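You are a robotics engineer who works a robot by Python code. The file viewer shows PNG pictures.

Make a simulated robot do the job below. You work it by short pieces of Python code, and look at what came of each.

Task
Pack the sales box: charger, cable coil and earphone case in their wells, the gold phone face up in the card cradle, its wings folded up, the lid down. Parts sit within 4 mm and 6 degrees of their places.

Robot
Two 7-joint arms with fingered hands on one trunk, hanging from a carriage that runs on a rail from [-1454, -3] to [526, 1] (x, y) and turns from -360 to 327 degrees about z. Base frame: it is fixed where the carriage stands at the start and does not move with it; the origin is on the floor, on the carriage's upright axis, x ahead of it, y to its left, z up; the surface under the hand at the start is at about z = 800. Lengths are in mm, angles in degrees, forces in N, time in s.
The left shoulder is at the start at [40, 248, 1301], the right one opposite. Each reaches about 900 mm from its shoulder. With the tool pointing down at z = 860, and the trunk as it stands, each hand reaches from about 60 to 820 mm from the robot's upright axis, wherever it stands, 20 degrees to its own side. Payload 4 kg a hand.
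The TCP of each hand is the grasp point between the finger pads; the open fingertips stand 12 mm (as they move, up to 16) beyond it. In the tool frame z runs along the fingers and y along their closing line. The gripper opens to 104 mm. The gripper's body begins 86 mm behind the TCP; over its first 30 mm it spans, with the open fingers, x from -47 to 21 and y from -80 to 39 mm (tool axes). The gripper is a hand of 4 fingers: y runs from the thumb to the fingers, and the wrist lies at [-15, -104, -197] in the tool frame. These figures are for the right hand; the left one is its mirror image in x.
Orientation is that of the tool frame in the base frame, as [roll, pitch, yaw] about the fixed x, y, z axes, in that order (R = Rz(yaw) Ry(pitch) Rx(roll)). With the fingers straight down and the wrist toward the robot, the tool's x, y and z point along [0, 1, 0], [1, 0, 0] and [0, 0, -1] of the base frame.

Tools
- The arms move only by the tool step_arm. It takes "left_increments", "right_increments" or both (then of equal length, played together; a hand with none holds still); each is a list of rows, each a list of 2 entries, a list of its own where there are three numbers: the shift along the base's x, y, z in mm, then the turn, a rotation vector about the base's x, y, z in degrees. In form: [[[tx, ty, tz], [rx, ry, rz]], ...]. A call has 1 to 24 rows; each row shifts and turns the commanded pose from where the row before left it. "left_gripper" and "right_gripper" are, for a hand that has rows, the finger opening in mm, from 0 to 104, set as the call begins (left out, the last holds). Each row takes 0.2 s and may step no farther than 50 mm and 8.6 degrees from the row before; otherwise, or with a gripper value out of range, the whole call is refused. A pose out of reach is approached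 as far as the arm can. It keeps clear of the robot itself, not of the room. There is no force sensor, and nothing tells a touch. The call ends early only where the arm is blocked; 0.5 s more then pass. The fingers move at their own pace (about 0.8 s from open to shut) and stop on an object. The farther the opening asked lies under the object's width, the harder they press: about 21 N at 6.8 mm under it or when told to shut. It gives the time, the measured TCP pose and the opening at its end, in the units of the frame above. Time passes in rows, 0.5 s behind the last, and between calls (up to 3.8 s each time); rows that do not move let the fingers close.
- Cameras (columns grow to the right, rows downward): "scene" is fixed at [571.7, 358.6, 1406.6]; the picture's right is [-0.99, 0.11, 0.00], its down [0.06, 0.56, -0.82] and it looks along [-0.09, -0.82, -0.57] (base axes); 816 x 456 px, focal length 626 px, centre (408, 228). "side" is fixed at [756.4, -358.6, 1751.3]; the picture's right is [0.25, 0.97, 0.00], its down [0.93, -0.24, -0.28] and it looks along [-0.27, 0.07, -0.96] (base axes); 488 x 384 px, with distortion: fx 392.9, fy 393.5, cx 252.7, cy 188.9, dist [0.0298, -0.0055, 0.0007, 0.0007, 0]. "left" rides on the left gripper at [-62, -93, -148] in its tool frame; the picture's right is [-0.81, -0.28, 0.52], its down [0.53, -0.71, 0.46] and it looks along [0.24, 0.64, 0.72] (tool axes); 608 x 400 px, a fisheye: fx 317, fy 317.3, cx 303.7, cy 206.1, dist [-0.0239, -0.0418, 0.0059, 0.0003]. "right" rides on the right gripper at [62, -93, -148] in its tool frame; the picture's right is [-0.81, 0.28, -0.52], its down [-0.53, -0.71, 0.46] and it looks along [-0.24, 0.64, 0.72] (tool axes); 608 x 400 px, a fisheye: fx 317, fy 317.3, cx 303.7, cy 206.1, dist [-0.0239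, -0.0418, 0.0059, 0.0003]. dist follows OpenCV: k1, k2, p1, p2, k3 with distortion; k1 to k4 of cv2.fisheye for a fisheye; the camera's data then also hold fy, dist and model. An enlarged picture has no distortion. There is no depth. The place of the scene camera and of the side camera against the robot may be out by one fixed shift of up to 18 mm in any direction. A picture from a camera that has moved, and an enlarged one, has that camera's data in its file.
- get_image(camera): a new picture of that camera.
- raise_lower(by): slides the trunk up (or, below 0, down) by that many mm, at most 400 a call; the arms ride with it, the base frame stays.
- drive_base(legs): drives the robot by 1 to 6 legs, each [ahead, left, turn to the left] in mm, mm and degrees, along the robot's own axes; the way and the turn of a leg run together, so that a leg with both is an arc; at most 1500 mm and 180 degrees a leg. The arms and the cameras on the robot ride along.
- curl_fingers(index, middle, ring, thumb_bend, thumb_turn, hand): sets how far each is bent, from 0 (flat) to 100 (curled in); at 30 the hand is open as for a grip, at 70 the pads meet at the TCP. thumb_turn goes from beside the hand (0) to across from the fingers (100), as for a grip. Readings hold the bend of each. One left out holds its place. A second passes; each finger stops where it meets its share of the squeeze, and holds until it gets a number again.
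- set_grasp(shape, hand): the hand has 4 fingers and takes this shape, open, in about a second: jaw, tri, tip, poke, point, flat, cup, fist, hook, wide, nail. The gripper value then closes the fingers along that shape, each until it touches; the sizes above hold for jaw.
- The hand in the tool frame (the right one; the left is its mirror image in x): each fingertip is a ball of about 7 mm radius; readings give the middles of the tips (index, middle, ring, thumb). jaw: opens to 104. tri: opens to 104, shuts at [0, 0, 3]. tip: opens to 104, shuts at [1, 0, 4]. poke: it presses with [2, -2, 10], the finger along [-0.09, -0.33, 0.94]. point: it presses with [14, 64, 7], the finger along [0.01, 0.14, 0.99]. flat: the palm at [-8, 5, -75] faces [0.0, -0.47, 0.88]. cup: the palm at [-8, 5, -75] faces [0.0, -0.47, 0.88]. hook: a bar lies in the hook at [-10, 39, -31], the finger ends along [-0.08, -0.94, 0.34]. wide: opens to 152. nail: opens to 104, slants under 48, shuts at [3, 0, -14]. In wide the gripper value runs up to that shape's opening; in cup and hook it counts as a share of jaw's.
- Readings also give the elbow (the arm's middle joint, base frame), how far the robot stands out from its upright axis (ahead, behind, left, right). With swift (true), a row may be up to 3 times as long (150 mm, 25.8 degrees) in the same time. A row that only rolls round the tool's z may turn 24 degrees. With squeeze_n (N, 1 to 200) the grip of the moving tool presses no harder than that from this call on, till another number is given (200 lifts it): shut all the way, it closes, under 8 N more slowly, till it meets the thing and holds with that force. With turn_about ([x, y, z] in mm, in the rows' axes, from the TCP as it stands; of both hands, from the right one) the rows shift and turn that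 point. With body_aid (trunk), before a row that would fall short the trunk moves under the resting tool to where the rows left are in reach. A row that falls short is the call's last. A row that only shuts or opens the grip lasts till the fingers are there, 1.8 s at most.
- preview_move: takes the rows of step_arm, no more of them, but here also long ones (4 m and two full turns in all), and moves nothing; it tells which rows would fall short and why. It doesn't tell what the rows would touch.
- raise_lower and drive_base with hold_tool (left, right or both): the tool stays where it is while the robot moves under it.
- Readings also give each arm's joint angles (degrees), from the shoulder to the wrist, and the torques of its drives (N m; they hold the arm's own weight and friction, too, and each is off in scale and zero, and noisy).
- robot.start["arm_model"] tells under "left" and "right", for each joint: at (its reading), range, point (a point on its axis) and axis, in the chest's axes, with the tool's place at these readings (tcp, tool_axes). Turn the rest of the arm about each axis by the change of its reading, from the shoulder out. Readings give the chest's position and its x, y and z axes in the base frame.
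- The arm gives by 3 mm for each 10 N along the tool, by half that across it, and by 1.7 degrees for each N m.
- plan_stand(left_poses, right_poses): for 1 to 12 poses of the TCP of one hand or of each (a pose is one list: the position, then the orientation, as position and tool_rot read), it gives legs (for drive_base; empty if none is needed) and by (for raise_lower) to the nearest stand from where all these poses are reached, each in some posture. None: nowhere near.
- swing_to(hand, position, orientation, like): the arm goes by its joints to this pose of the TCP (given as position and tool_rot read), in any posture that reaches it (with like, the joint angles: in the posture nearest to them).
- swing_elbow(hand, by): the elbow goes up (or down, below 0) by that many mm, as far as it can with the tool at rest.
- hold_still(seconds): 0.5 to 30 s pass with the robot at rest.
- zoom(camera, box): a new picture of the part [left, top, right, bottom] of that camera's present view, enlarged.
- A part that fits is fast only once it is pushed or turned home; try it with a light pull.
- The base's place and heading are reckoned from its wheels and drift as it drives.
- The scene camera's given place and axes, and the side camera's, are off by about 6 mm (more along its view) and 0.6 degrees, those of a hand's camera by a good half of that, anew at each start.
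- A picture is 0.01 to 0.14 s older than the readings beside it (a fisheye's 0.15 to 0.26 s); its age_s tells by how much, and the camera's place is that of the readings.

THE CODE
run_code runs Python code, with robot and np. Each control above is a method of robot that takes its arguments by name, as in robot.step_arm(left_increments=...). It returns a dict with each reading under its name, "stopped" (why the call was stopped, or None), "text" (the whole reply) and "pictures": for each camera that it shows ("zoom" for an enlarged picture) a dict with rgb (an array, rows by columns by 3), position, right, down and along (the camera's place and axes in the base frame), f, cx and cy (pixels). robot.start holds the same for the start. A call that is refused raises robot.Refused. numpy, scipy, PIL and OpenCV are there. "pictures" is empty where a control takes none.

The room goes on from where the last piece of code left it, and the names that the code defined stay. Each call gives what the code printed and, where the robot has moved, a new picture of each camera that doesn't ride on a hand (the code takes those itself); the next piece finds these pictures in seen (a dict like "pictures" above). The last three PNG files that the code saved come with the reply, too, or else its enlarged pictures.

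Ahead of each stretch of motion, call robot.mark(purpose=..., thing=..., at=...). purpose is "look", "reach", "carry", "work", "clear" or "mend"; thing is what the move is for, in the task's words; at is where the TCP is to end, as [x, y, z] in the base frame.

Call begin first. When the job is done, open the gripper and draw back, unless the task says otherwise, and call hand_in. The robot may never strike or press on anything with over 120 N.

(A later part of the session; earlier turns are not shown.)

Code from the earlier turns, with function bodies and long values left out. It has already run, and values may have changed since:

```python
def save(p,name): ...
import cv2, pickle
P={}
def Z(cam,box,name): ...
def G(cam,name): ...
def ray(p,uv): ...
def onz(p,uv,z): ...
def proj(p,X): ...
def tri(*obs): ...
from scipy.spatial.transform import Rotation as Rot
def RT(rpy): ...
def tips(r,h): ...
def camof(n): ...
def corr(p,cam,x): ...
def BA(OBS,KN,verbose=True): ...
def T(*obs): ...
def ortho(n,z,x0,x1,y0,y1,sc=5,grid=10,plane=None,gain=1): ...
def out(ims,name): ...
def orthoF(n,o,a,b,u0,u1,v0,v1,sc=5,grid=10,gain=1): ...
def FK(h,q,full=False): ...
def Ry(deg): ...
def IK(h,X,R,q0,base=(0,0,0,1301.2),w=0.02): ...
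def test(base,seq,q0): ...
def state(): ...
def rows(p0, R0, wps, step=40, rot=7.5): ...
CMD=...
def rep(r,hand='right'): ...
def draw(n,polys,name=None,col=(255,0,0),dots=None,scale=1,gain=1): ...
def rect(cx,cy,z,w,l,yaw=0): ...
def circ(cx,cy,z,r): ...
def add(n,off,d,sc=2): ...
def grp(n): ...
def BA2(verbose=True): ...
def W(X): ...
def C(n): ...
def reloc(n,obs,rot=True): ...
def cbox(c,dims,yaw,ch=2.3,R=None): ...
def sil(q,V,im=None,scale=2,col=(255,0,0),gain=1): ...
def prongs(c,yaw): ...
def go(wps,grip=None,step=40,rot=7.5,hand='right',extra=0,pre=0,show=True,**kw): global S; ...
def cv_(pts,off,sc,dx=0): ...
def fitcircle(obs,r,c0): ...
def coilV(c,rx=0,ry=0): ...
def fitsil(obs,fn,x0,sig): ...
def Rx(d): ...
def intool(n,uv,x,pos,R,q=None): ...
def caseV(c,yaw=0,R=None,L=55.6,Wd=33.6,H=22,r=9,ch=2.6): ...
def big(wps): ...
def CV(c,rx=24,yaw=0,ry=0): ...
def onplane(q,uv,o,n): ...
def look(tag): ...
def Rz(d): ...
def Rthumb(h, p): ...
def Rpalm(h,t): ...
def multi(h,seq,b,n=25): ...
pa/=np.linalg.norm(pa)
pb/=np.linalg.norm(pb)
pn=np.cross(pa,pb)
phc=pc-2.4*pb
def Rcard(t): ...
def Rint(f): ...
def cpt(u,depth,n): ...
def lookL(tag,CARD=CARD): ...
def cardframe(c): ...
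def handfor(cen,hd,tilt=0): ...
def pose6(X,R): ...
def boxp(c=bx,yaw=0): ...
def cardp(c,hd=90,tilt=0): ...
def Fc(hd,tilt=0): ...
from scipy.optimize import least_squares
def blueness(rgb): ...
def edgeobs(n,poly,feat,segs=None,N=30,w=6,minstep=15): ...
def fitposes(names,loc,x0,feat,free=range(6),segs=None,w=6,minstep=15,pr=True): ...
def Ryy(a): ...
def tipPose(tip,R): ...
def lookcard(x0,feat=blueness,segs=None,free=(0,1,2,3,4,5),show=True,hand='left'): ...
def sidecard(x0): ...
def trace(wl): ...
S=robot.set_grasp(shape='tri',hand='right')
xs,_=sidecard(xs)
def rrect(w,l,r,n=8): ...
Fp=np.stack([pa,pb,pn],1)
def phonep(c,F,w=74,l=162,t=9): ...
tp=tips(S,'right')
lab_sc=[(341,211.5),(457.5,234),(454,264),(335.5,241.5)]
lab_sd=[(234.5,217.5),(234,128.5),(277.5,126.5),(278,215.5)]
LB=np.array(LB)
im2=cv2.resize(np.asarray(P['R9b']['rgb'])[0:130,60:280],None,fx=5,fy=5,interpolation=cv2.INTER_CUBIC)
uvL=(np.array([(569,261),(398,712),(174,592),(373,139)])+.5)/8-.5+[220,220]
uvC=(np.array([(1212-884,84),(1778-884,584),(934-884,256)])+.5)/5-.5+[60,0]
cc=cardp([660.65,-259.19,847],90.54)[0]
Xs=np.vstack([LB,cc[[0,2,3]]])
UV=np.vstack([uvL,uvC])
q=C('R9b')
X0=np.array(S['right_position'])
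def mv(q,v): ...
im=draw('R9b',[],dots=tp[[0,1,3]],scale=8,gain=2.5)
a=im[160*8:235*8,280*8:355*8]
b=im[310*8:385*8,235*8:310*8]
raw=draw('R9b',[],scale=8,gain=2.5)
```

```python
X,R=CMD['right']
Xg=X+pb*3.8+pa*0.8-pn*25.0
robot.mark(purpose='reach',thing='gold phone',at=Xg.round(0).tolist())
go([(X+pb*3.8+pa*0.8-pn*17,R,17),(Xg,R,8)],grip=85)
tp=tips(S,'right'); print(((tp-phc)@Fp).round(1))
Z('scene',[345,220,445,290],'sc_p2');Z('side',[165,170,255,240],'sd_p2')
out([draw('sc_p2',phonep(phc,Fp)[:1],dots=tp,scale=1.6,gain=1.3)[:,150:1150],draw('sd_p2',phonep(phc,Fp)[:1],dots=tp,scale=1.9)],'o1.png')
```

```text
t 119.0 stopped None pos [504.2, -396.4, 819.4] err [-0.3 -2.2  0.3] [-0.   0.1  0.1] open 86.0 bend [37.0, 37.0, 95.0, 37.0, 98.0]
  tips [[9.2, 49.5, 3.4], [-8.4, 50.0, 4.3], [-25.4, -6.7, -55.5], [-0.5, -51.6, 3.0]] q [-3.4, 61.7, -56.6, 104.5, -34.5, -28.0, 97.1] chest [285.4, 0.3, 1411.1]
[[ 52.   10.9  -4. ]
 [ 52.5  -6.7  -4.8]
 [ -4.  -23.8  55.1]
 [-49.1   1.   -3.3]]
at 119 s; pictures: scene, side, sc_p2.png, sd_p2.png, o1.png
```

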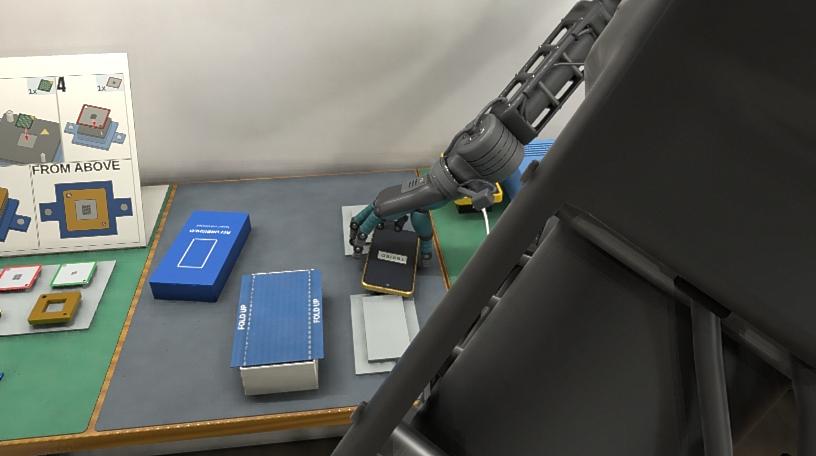

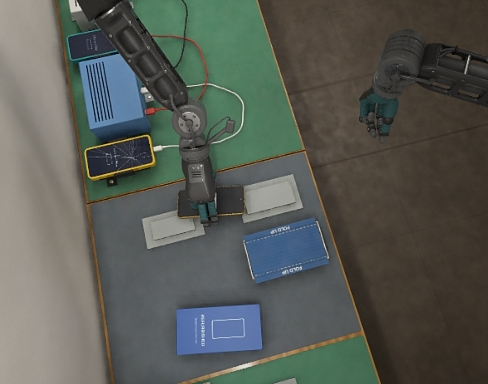

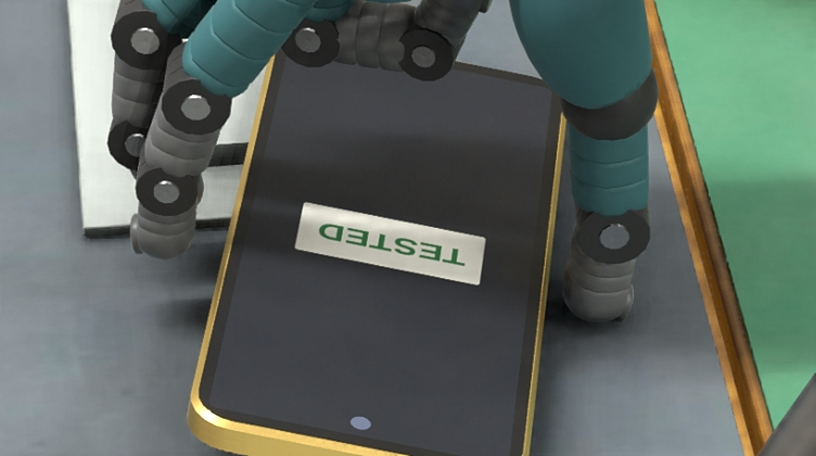

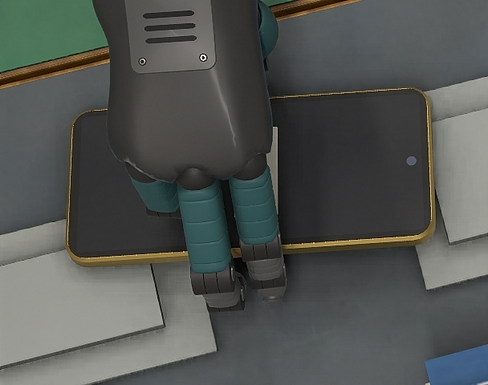

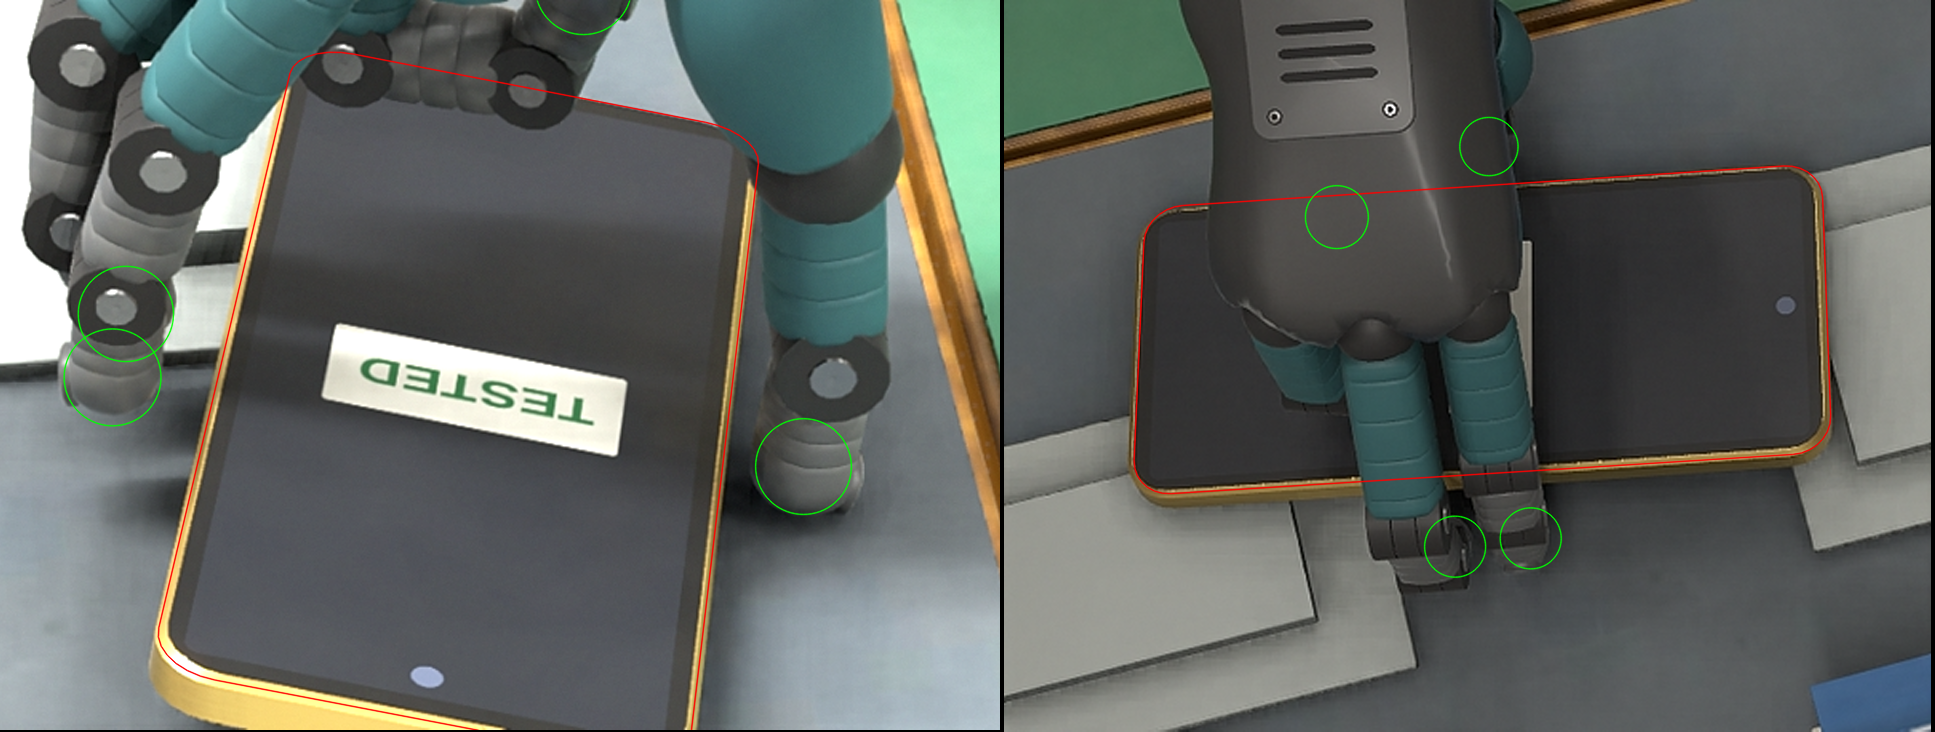

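```python
go([],grip=60,extra=1,squeeze_n=15)
tp=tips(S,'right'); print(((tp-phc)@Fp).round(1))
Z('scene',[335,210,455,305],'sc_p2');Z('side',[165,170,255,240],'sd_p2')
out([draw('sc_p2',phonep(phc,Fp)[:1],dots=tp,scale=1.6,gain=1.3)[:,250:1100],draw('sd_p2',phonep(phc,Fp)[:1],dots=tp,scale=1.9)],'o1.png')
```

```text
t 120.3 stopped None pos [504.6, -396.3, 819.0] err [ 0.1 -2.1 -0.1] [-0.1  0.   0.1] open 69.1 bend [45.0, 44.0, 99.0, 43.0, 99.0]
  tips [[8.9, 39.9, 4.3], [-9.1, 39.7, 3.9], [-25.2, -6.8, -61.1], [-0.5, -44.4, 2.9]] q [-3.5, 61.7, -56.5, 104.5, -34.7, -28.0, 97.3] chest [285.2, 0.4, 1411.0]
[[ 42.7  10.7  -5.2]
 [ 42.5  -7.3  -4.8]
 [ -3.9 -23.4  60.2]
 [-41.6   1.2  -3.8]]
at 120 s; pictures: scene, side, sc_p2.png, sd_p2.png, o1.png
```

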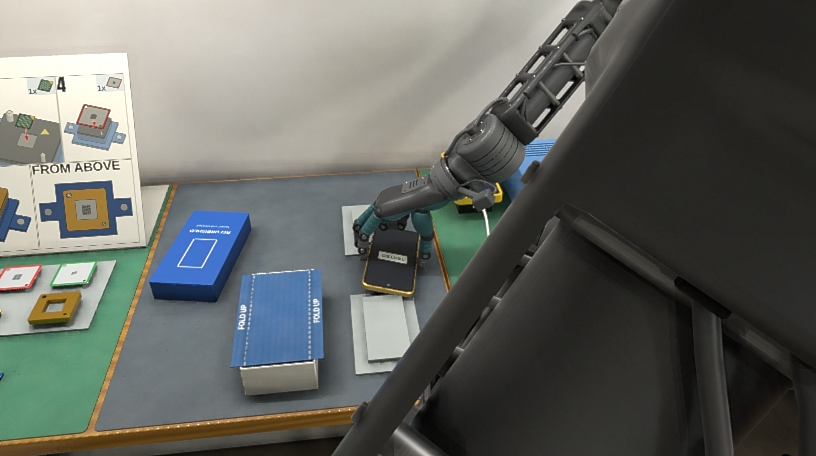

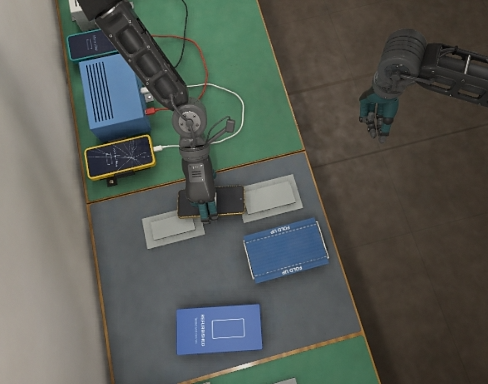

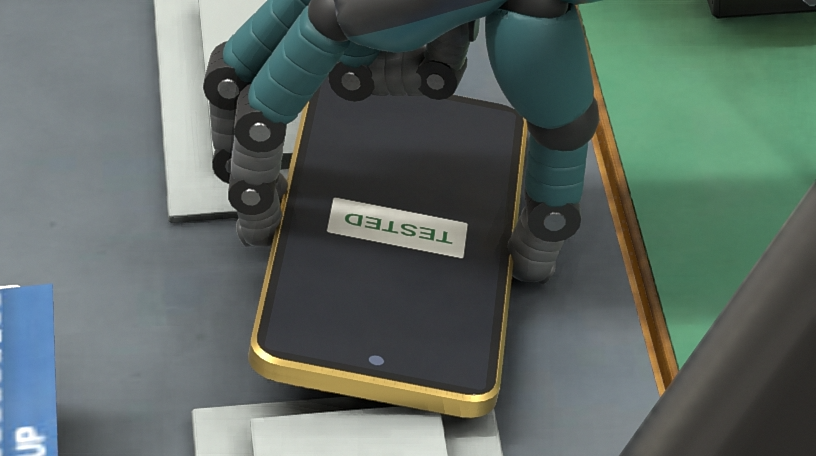

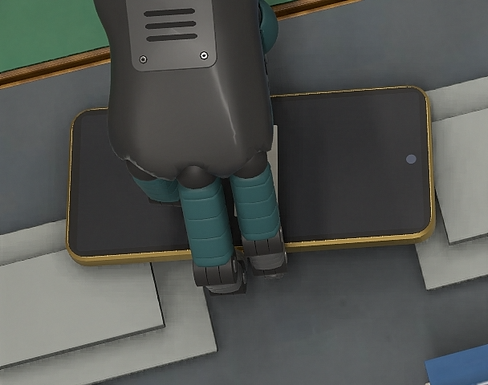

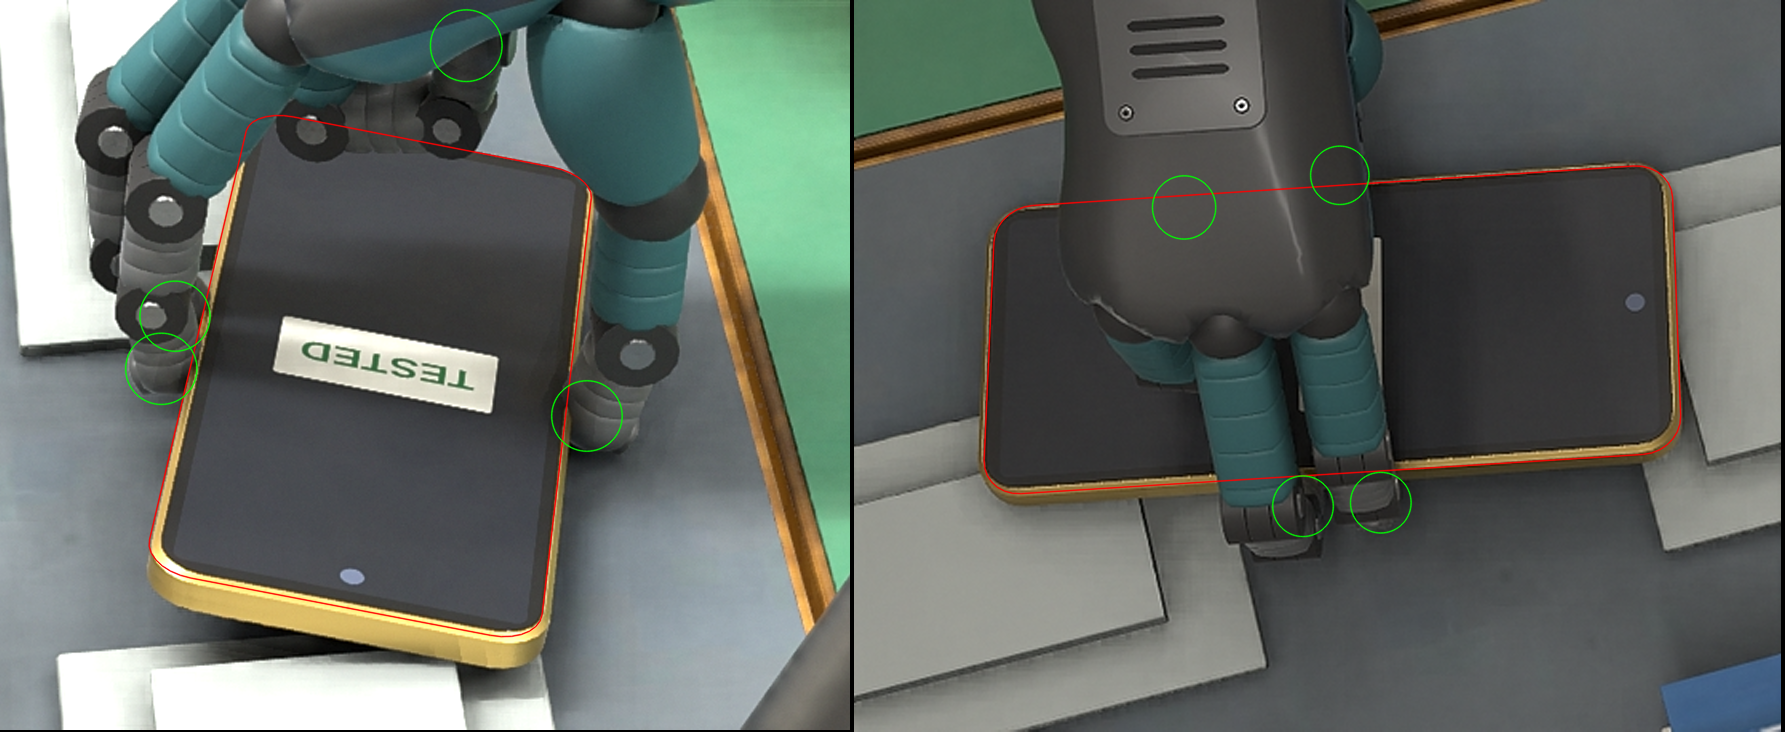

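```python
X,R=CMD['right']
ph0=phc-pa*0.7
PR=R.T@Fp; Pp=R.T@(ph0-X)
def handph(c,F): Rr_=F@PR.T; return np.array(c)-Rr_@Pp,Rr_
Xt,Rt=handph([660.3,-258.9,876],Rz(0.2))
Rh=Rot.from_rotvec(Rot.from_matrix(Rt@R.T).as_rotvec()*0.45).as_matrix()@R
w=[(X+[-1,0,9],R,9),(X+[4,6,38],Rh,16),(X+[35,34,64],Rt,25),(Xt+[-22,-19,10],Rt,38),(Xt,Rt,18)]
print(robot.preview_move(right_increments=rows(X,R,w))['text'])
robot.mark(purpose='carry',thing='gold phone',at=(Xt-[0,0,18]).round(0).tolist())
go(w)
tp=tips(S,'right'); print(tp.round(1))
Z('scene',[200,235,360,400],'sc_p2');Z('side',[232,202,342,292],'sd_p2')
pp=phonep(np.array([660.3,-258.9,876]),Rz(0.2))
out([draw('sc_p2',pp[:1],dots=tp,scale=1.7,gain=1.2)[:,300:1100],draw('sd_p2',pp[:1],dots=tp,scale=2)],'o1.png')
```

```text
every row is in reach
right fingertips at the last pose, as now bent (base frame): [[703.0, -248.0, 870.0], [703.0, -265.0, 870.0], [656.0, -281.0, 935.0], [619.0, -256.0, 871.0]]
t 123.2 stopped None pos [662.9, -255.6, 875.6] err [-0.4 -0.5  0.4] [-0.1  0.3 -0.1] open 69.1 bend [44.0, 44.0, 100.0, 43.0, 99.0]
  tips [[8.9, 39.9, 4.3], [-9.1, 39.7, 3.9], [-24.7, -3.5, -64.2], [-0.5, -44.4, 2.9]] q [29.8, 39.8, -73.8, 102.0, 10.7, -49.9, 53.7] chest [285.2, 0.4, 1410.7]
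[[ 702.8 -246.6  871.1]
 [ 702.6 -264.6  871.5]
 [ 659.8 -280.2  939.9]
 [ 618.5 -256.2  872.9]]
at 123 s; pictures: scene, side, sc_p2.png, sd_p2.png, o1.png
```

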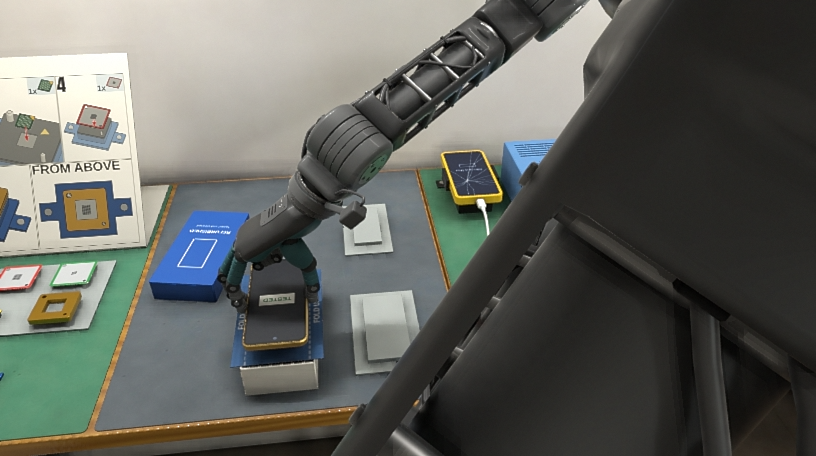

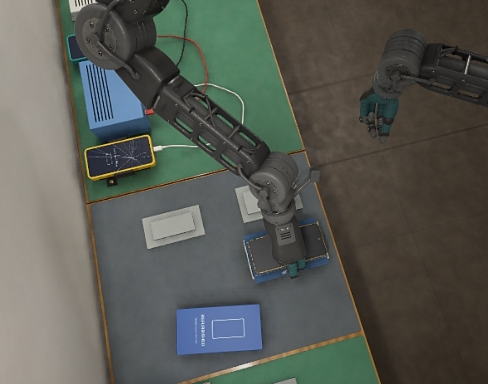

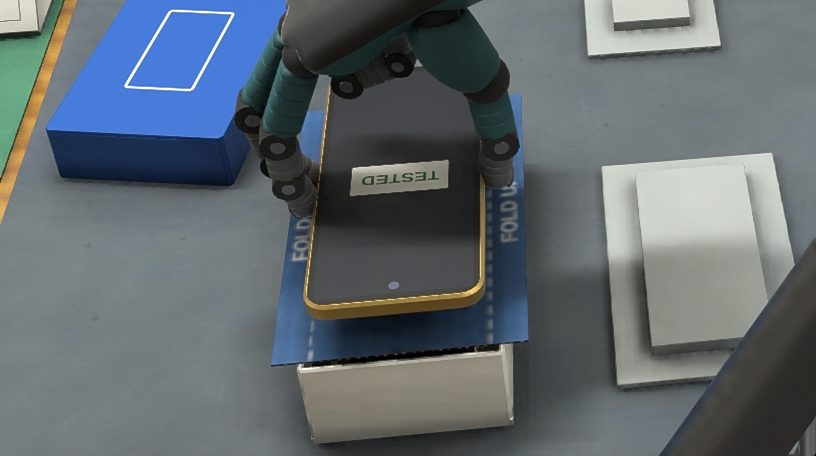

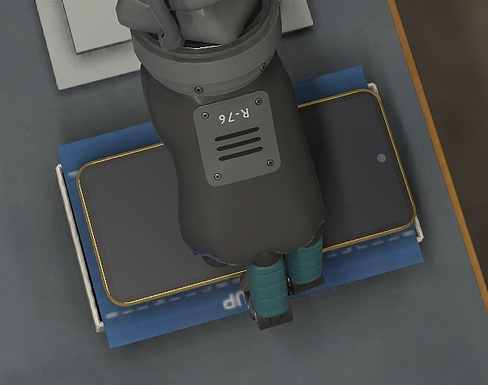

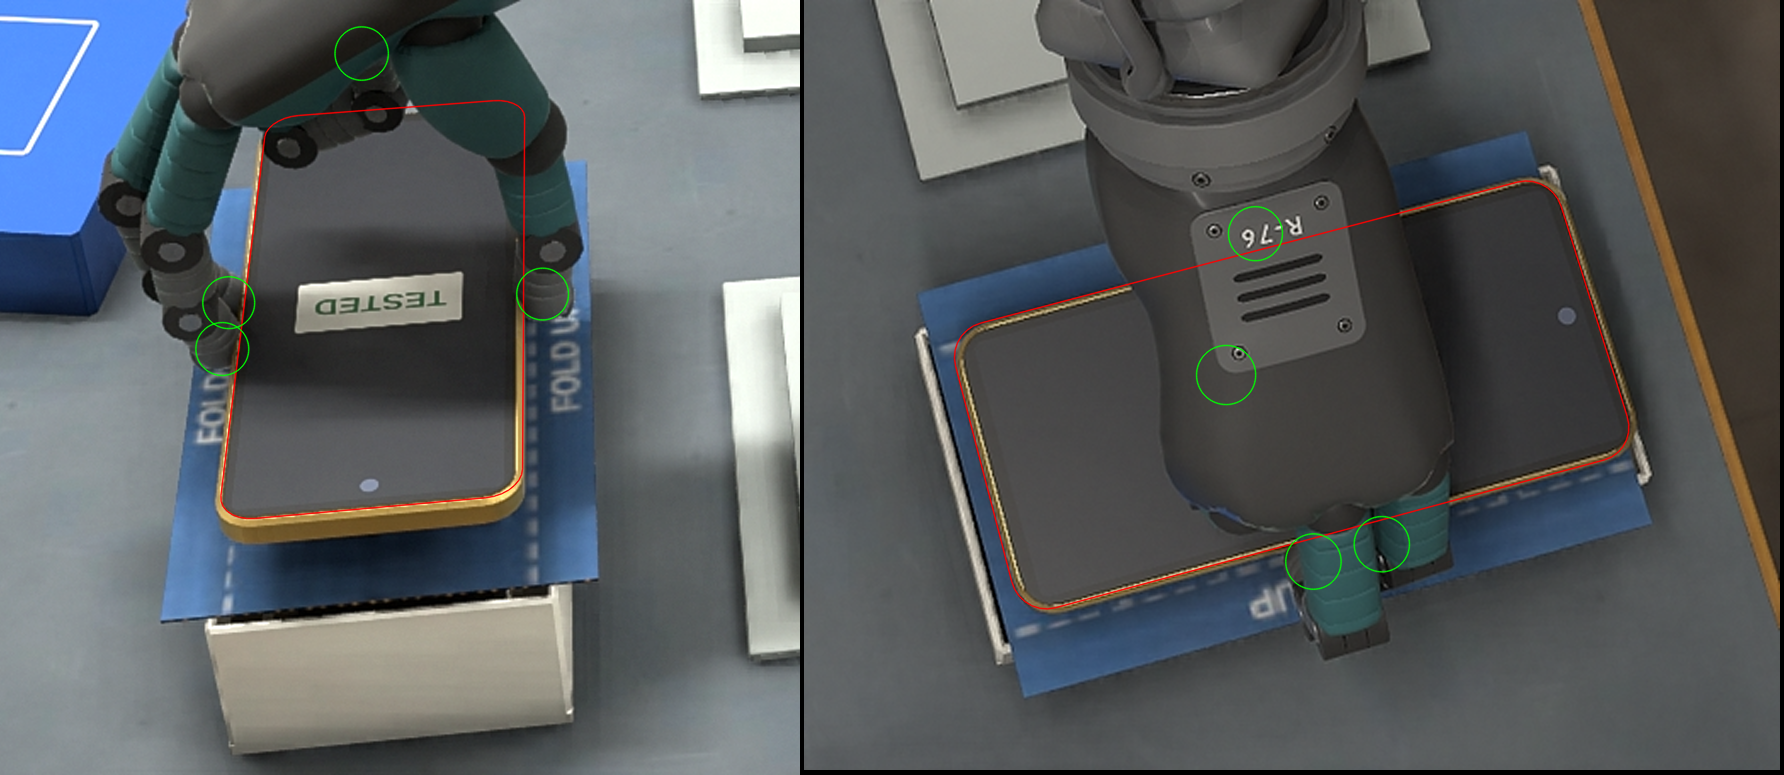

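```python
def ungold(rgb):
    a=np.asarray(rgb).astype(float); return -(a[...,0]-a[...,2])
def fitphone(names,x0,wl=(71.6,159.6),freewl=True,free=(0,1,2,3,4,5),w=5):
    x=np.r_[np.array(x0,float),wl]; free=list(free)+([6,7] if freewl else [])
    def poly(x):
        loc=rect(0,0,0,x[6],x[7]); return x[:3]+loc@(Rot.from_euler('xy',x[3:5],degrees=True).as_matrix()@Rz(x[5])).T
    for it in range(3):
        obs=[]
        for n in names: obs+=edgeobs(n,poly(x),ungold,N=50,w=w if it==0 else 3.5,minstep=14)
        obs=[o for o in obs if (0.15<o[2]<0.85 if o[1] in(0,2) else 0.07<o[2]<0.93)]
        def res(v):
            y=x.copy(); y[free]=v; pl=poly(y)
            return np.array([(proj(q,pl[i]*(1-t)+pl[(i+1)%4]*t)[0]-p)@nn for q,i,t,p,nn in obs])
        r=least_squares(res,x[free],loss='soft_l1',f_scale=0.3); x[free]=r.x
    J=r.jac; sd=np.sqrt(np.diag(np.linalg.inv(J.T@J)))*0.4
    print(x.round(2),'n',len(obs),'med',np.median(abs(r.fun)).round(2),'sd',sd.round(2))
    return x,poly(x)
xp,pl=fitphone(['sc_p2','sd_p2'],[660.5,-258.4,876,0,0,0.2])
e=Rot.from_matrix(Fp).as_euler('zxy',degrees=True)
xp0,pl0=fitphone(['sc_p1','sd_p1'],[*phc,e[1],e[2],e[0]]); print(e)
out([draw('sc_p2',[pl],scale=1.7,gain=1.2)[:,300:1100],draw('sd_p2',[pl],scale=2)],'o1.png')
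```

```text
[ 660.87 -257.71  877.47   -0.52   -0.42    0.44   71.46  160.16] n 232 med 0.2 sd [0.03 0.03 0.15 0.11 0.16 0.04 0.06 0.05]
[ 501.26 -398.36  819.44    0.7   -10.93  -11.74   71.84  159.97] n 283 med 0.21 sd [0.02 0.03 0.08 0.06 0.1  0.02 0.04 0.07]
[-11.96   1.09 -10.26]
at 123 s; pictures: o1.png
```

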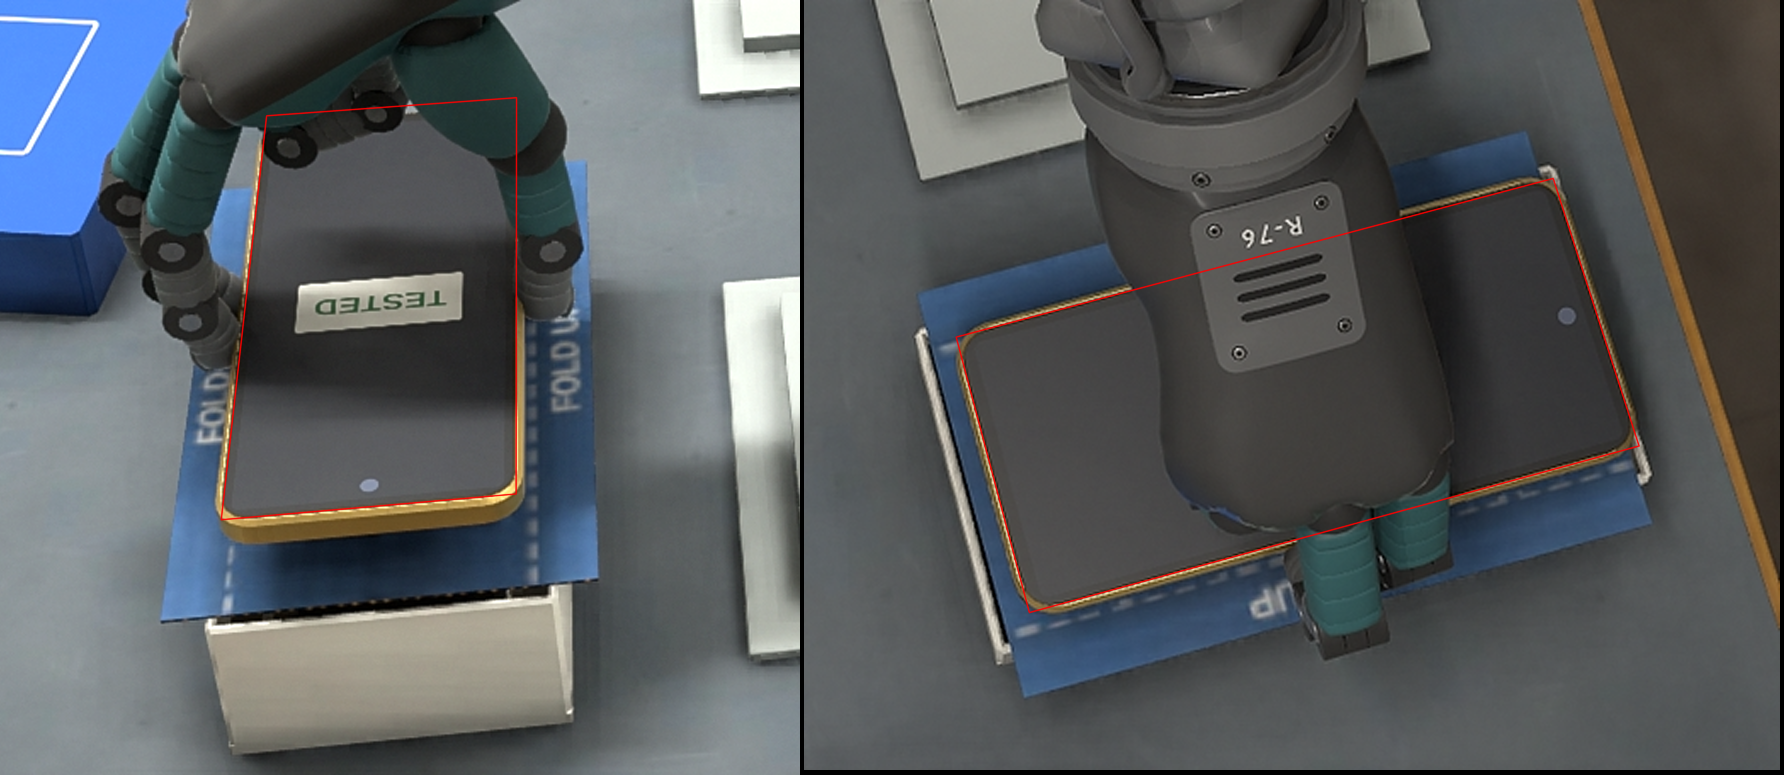

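```python
X,R=CMD['right']
R2=Rot.from_euler('x',0.4,degrees=True).as_matrix()@R
X2=X+[-0.2,-1.2,-16.5]
go([(X+[-0.2,-1.2,-11],R2,6),(X2,R2,3)])
tp=tips(S,'right'); print(tp.round(1))
Z('scene',[200,235,360,400],'sc_p2');Z('side',[232,202,342,292],'sd_p2');Z('scene',[220,290,340,357],'sc_p3')
xp,pl=fitphone(['sc_p2','sd_p2'],[660.7,-258.9,861,-0.1,-0.4,0.4],wl=(71.5,160.15),freewl=False)
out([draw('sc_p3',[],scale=1.6,gain=1.4)],'o1.png')
```

```text
t 124.4 stopped None pos [663.8, -256.2, 859.6] err [0.7 0.1 0.9] [-0.1 -0.1 -0. ] open 67.8 bend [44.0, 44.0, 100.0, 44.0, 99.0]
  tips [[8.4, 39.7, 4.3], [-9.2, 41.2, 3.3], [-24.7, -3.5, -64.2], [-0.5, -44.4, 2.9]] q [28.8, 38.7, -73.7, 99.0, 9.6, -47.2, 54.0] chest [285.3, 0.4, 1410.7]
[[ 703.5 -247.6  855.4]
 [ 705.  -265.2  856.3]
 [ 660.3 -281.2  923.7]
 [ 619.4 -256.8  856.6]]
[ 661.54 -258.97  860.59    0.39   -0.59   -0.05   71.5   160.15] n 234 med 0.22 sd [0.03 0.03 0.13 0.1  0.17 0.03]
at 124 s; pictures: scene, side, sd_p2.png, sc_p3.png, o1.png
```

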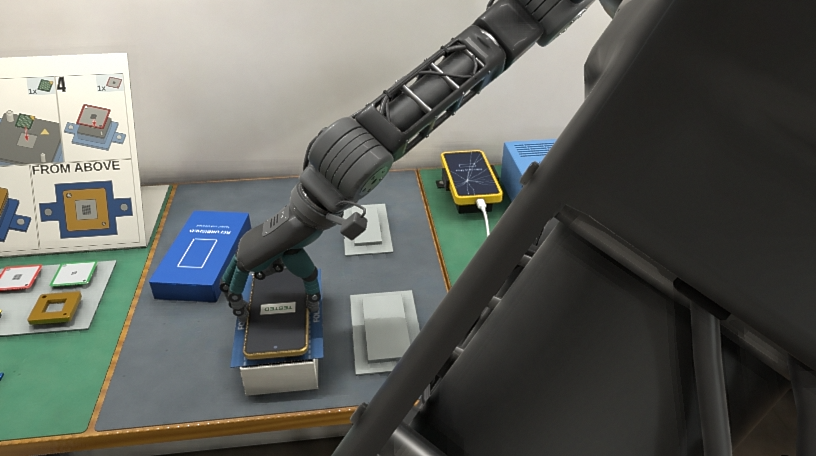

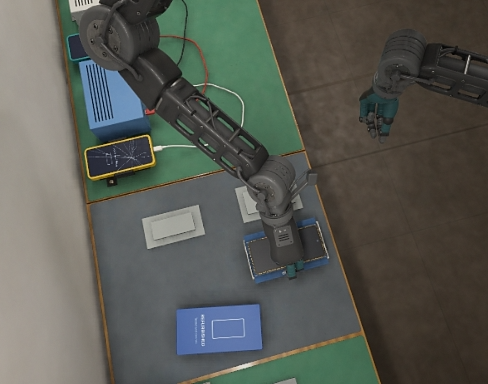

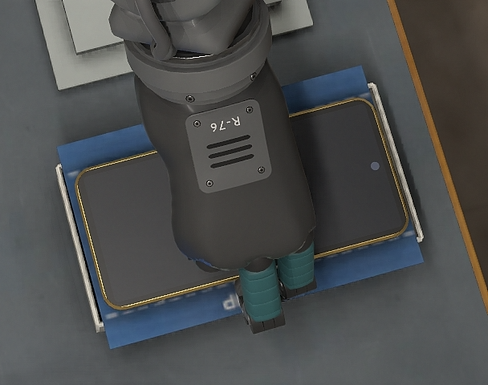

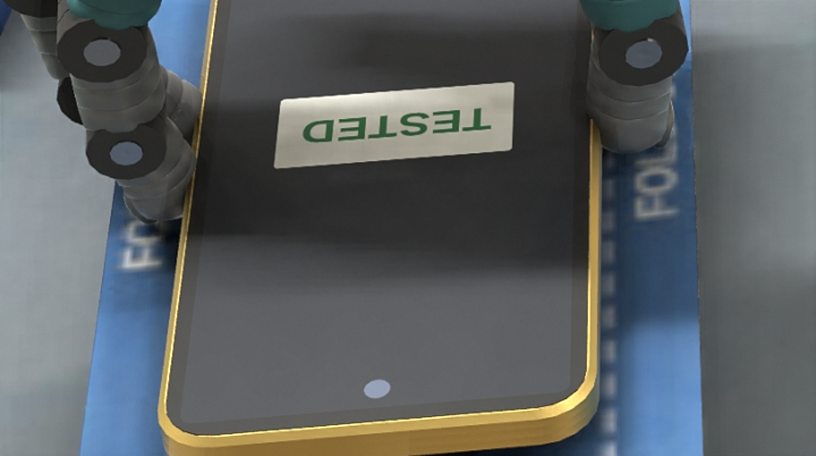

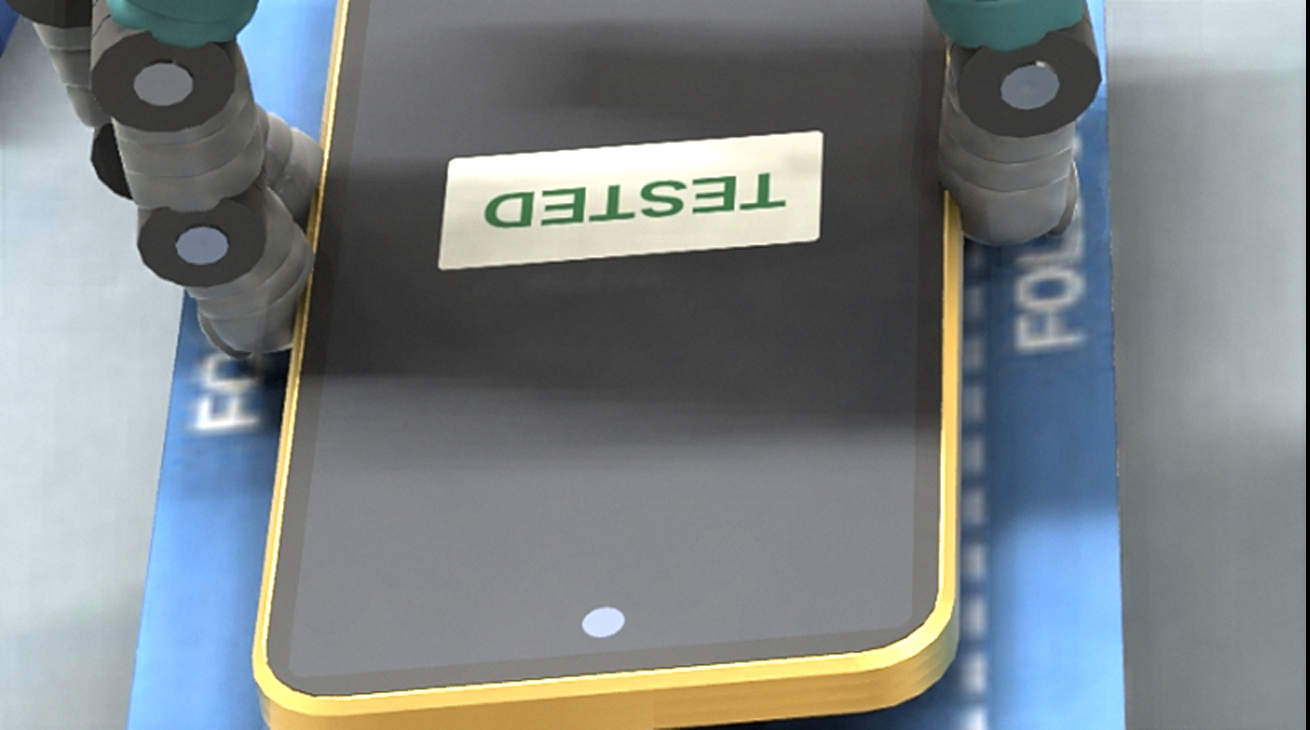

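```python
X,R=CMD['right']
go([(X+[-1.1,0,-0.9],Rz(0.3)@R)])
tp=tips(S,'right'); print(tp.round(1))
Z('scene',[200,235,360,400],'sc_p2');Z('side',[232,202,342,292],'sd_p2')
xp,pl=fitphone(['sc_p2','sd_p2'],[660.7,-258.9,860,0.3,-0.4,0.3],wl=(71.5,160.15),freewl=False)
xs,_=sidecard(xs)
```

```text
t 124.9 stopped None pos [663.2, -256.7, 859.3] err [ 1.2 -0.4  1.5] [-0.1 -0.2 -0.5] open 67.9 bend [44.0, 44.0, 100.0, 44.0, 99.0]
  tips [[8.4, 39.7, 4.3], [-9.2, 41.2, 3.3], [-24.7, -3.5, -64.2], [-0.5, -44.4, 2.9]] q [28.5, 38.8, -73.7, 99.2, 9.0, -47.0, 54.3] chest [285.6, 0.3, 1410.7]
[[ 702.9 -248.3  855.2]
 [ 704.4 -265.9  856.1]
 [ 659.5 -281.7  923.4]
 [ 618.8 -257.2  856.2]]
[ 661.1  -258.84  859.93    0.22   -0.77   -0.01   71.5   160.15] n 233 med 0.2 sd [0.03 0.03 0.13 0.1  0.18 0.03]
[ 660.65 -259.45  847.      0.      0.     90.52] n 98 med 0.49
+y end off -0.02  -y end off 1.22 y off -0.7
at 125 s; pictures: scene, side, sc_p2.png, sd_p2.png, sd_b1.png
```

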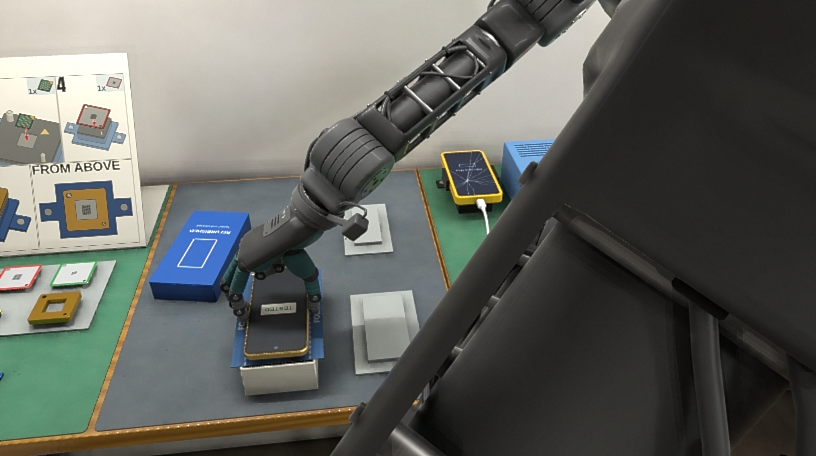

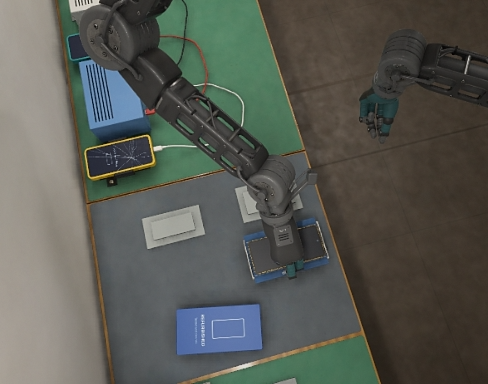

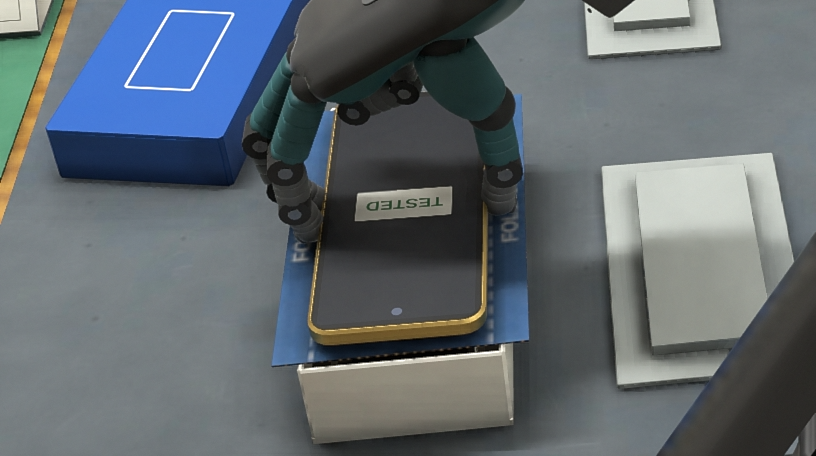

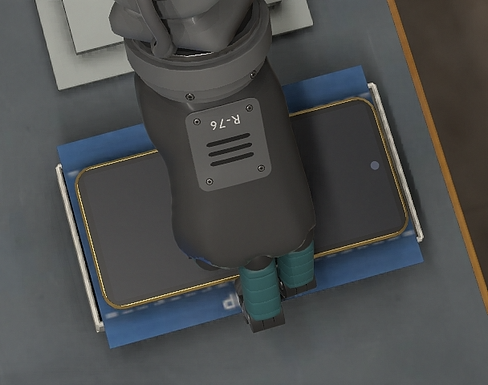

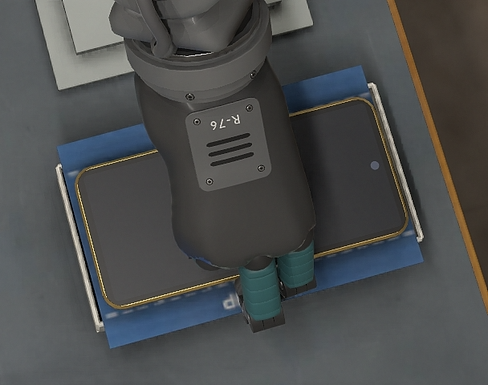

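```python
X,R=CMD['right']
go([(X+[-0.6,0,-0.2],R)],show=False)
robot.mark(purpose='clear',thing='gold phone',at=(X+[0,0,30]).round(0).tolist())
go([],grip=79,extra=2)
Z('scene',[200,235,360,400],'sc_p2');Z('side',[232,202,342,292],'sd_p2')
xp,pl=fitphone(['sc_p2','sd_p2'],[660.9,-258.9,856.5,0,0,0],wl=(71.5,160.15),freewl=False,w=8)
xs,_=sidecard(xs)
```

```text
t 126.9 stopped None pos [662.3, -257.8, 858.3] err [ 0.9 -1.5  0.7] [-0.1 -0.2  0.2] open 80.1 bend [40.0, 39.0, 100.0, 39.0, 98.0]
  tips [[8.8, 46.3, 3.8], [-8.8, 48.5, 3.8], [-24.7, -3.5, -64.2], [-0.2, -49.8, 4.0]] q [28.6, 39.0, -73.8, 99.2, 9.4, -46.7, 53.8] chest [285.3, 0.3, 1410.6]
[ 659.91 -259.14  857.1    -0.79    0.05    0.27   71.5   160.15] n 247 med 0.22 sd [0.03 0.03 0.15 0.11 0.17 0.03]
[ 661.17 -259.02  847.      0.      0.     90.54] n 99 med 0.48
+y end off 0.48  -y end off 1.76 y off -0.27
at 127 s; pictures: scene, side, sc_p2.png, sd_p2.png, sd_b1.png
```

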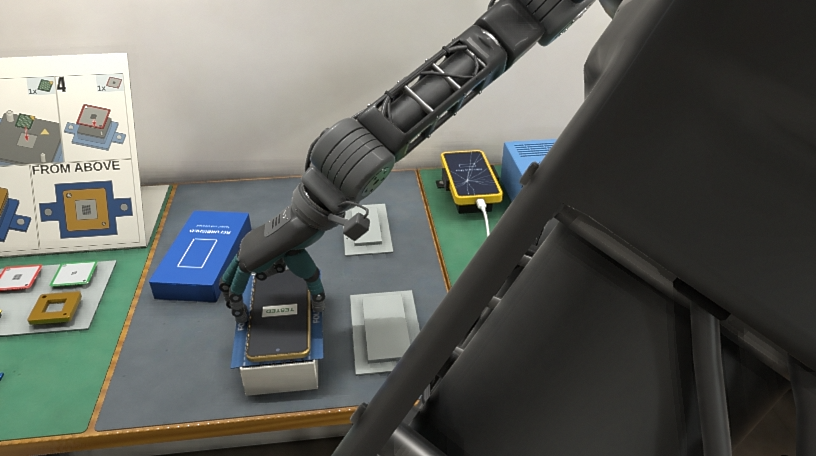

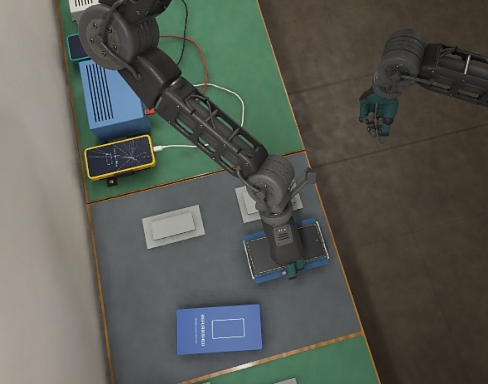

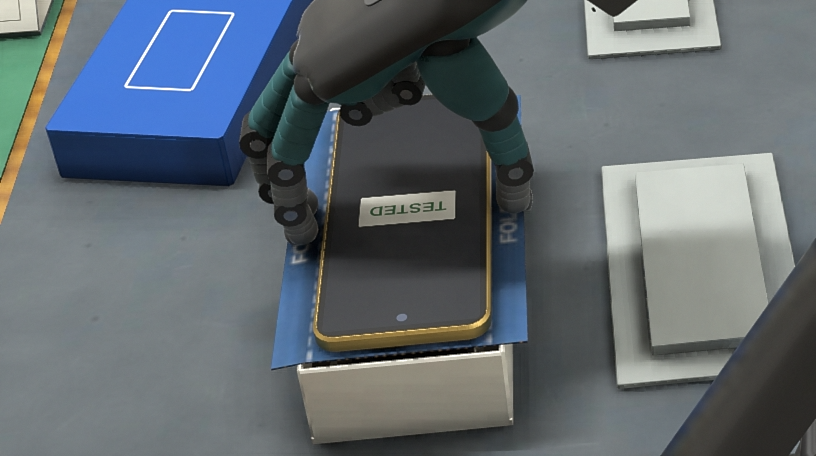

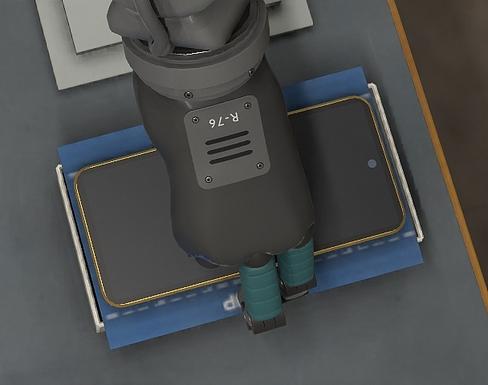

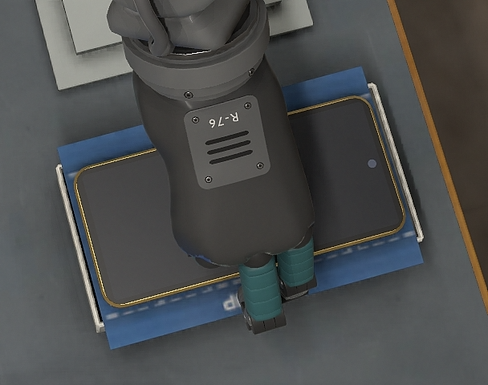

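```python
def ends():
    Z('scene',[222,335,342,402],'sc_c1');Z('side',[282,210,352,270],'sd_c1');Z('side',[222,222,292,288],'sd_c2')
    out([np.concatenate([ortho('sd_c1',846,600,720,-190,-165,sc=12,grid=5),ortho('sc_c1',846,600,720,-195,-165,sc=12,grid=5),ortho('sd_c2',846,600,720,-355,-330,sc=12,grid=5)],0)],'o1.png')
    out(draw('sc_c1',[],scale=2,gain=1.2)[:600],'o2.png')
ends()
G('right','R9c'); out(draw('R9c',[],scale=2.5,gain=1.5),'o3.png')
```

```text
at 127 s; pictures: o2.png, R9c.png, o3.png
```

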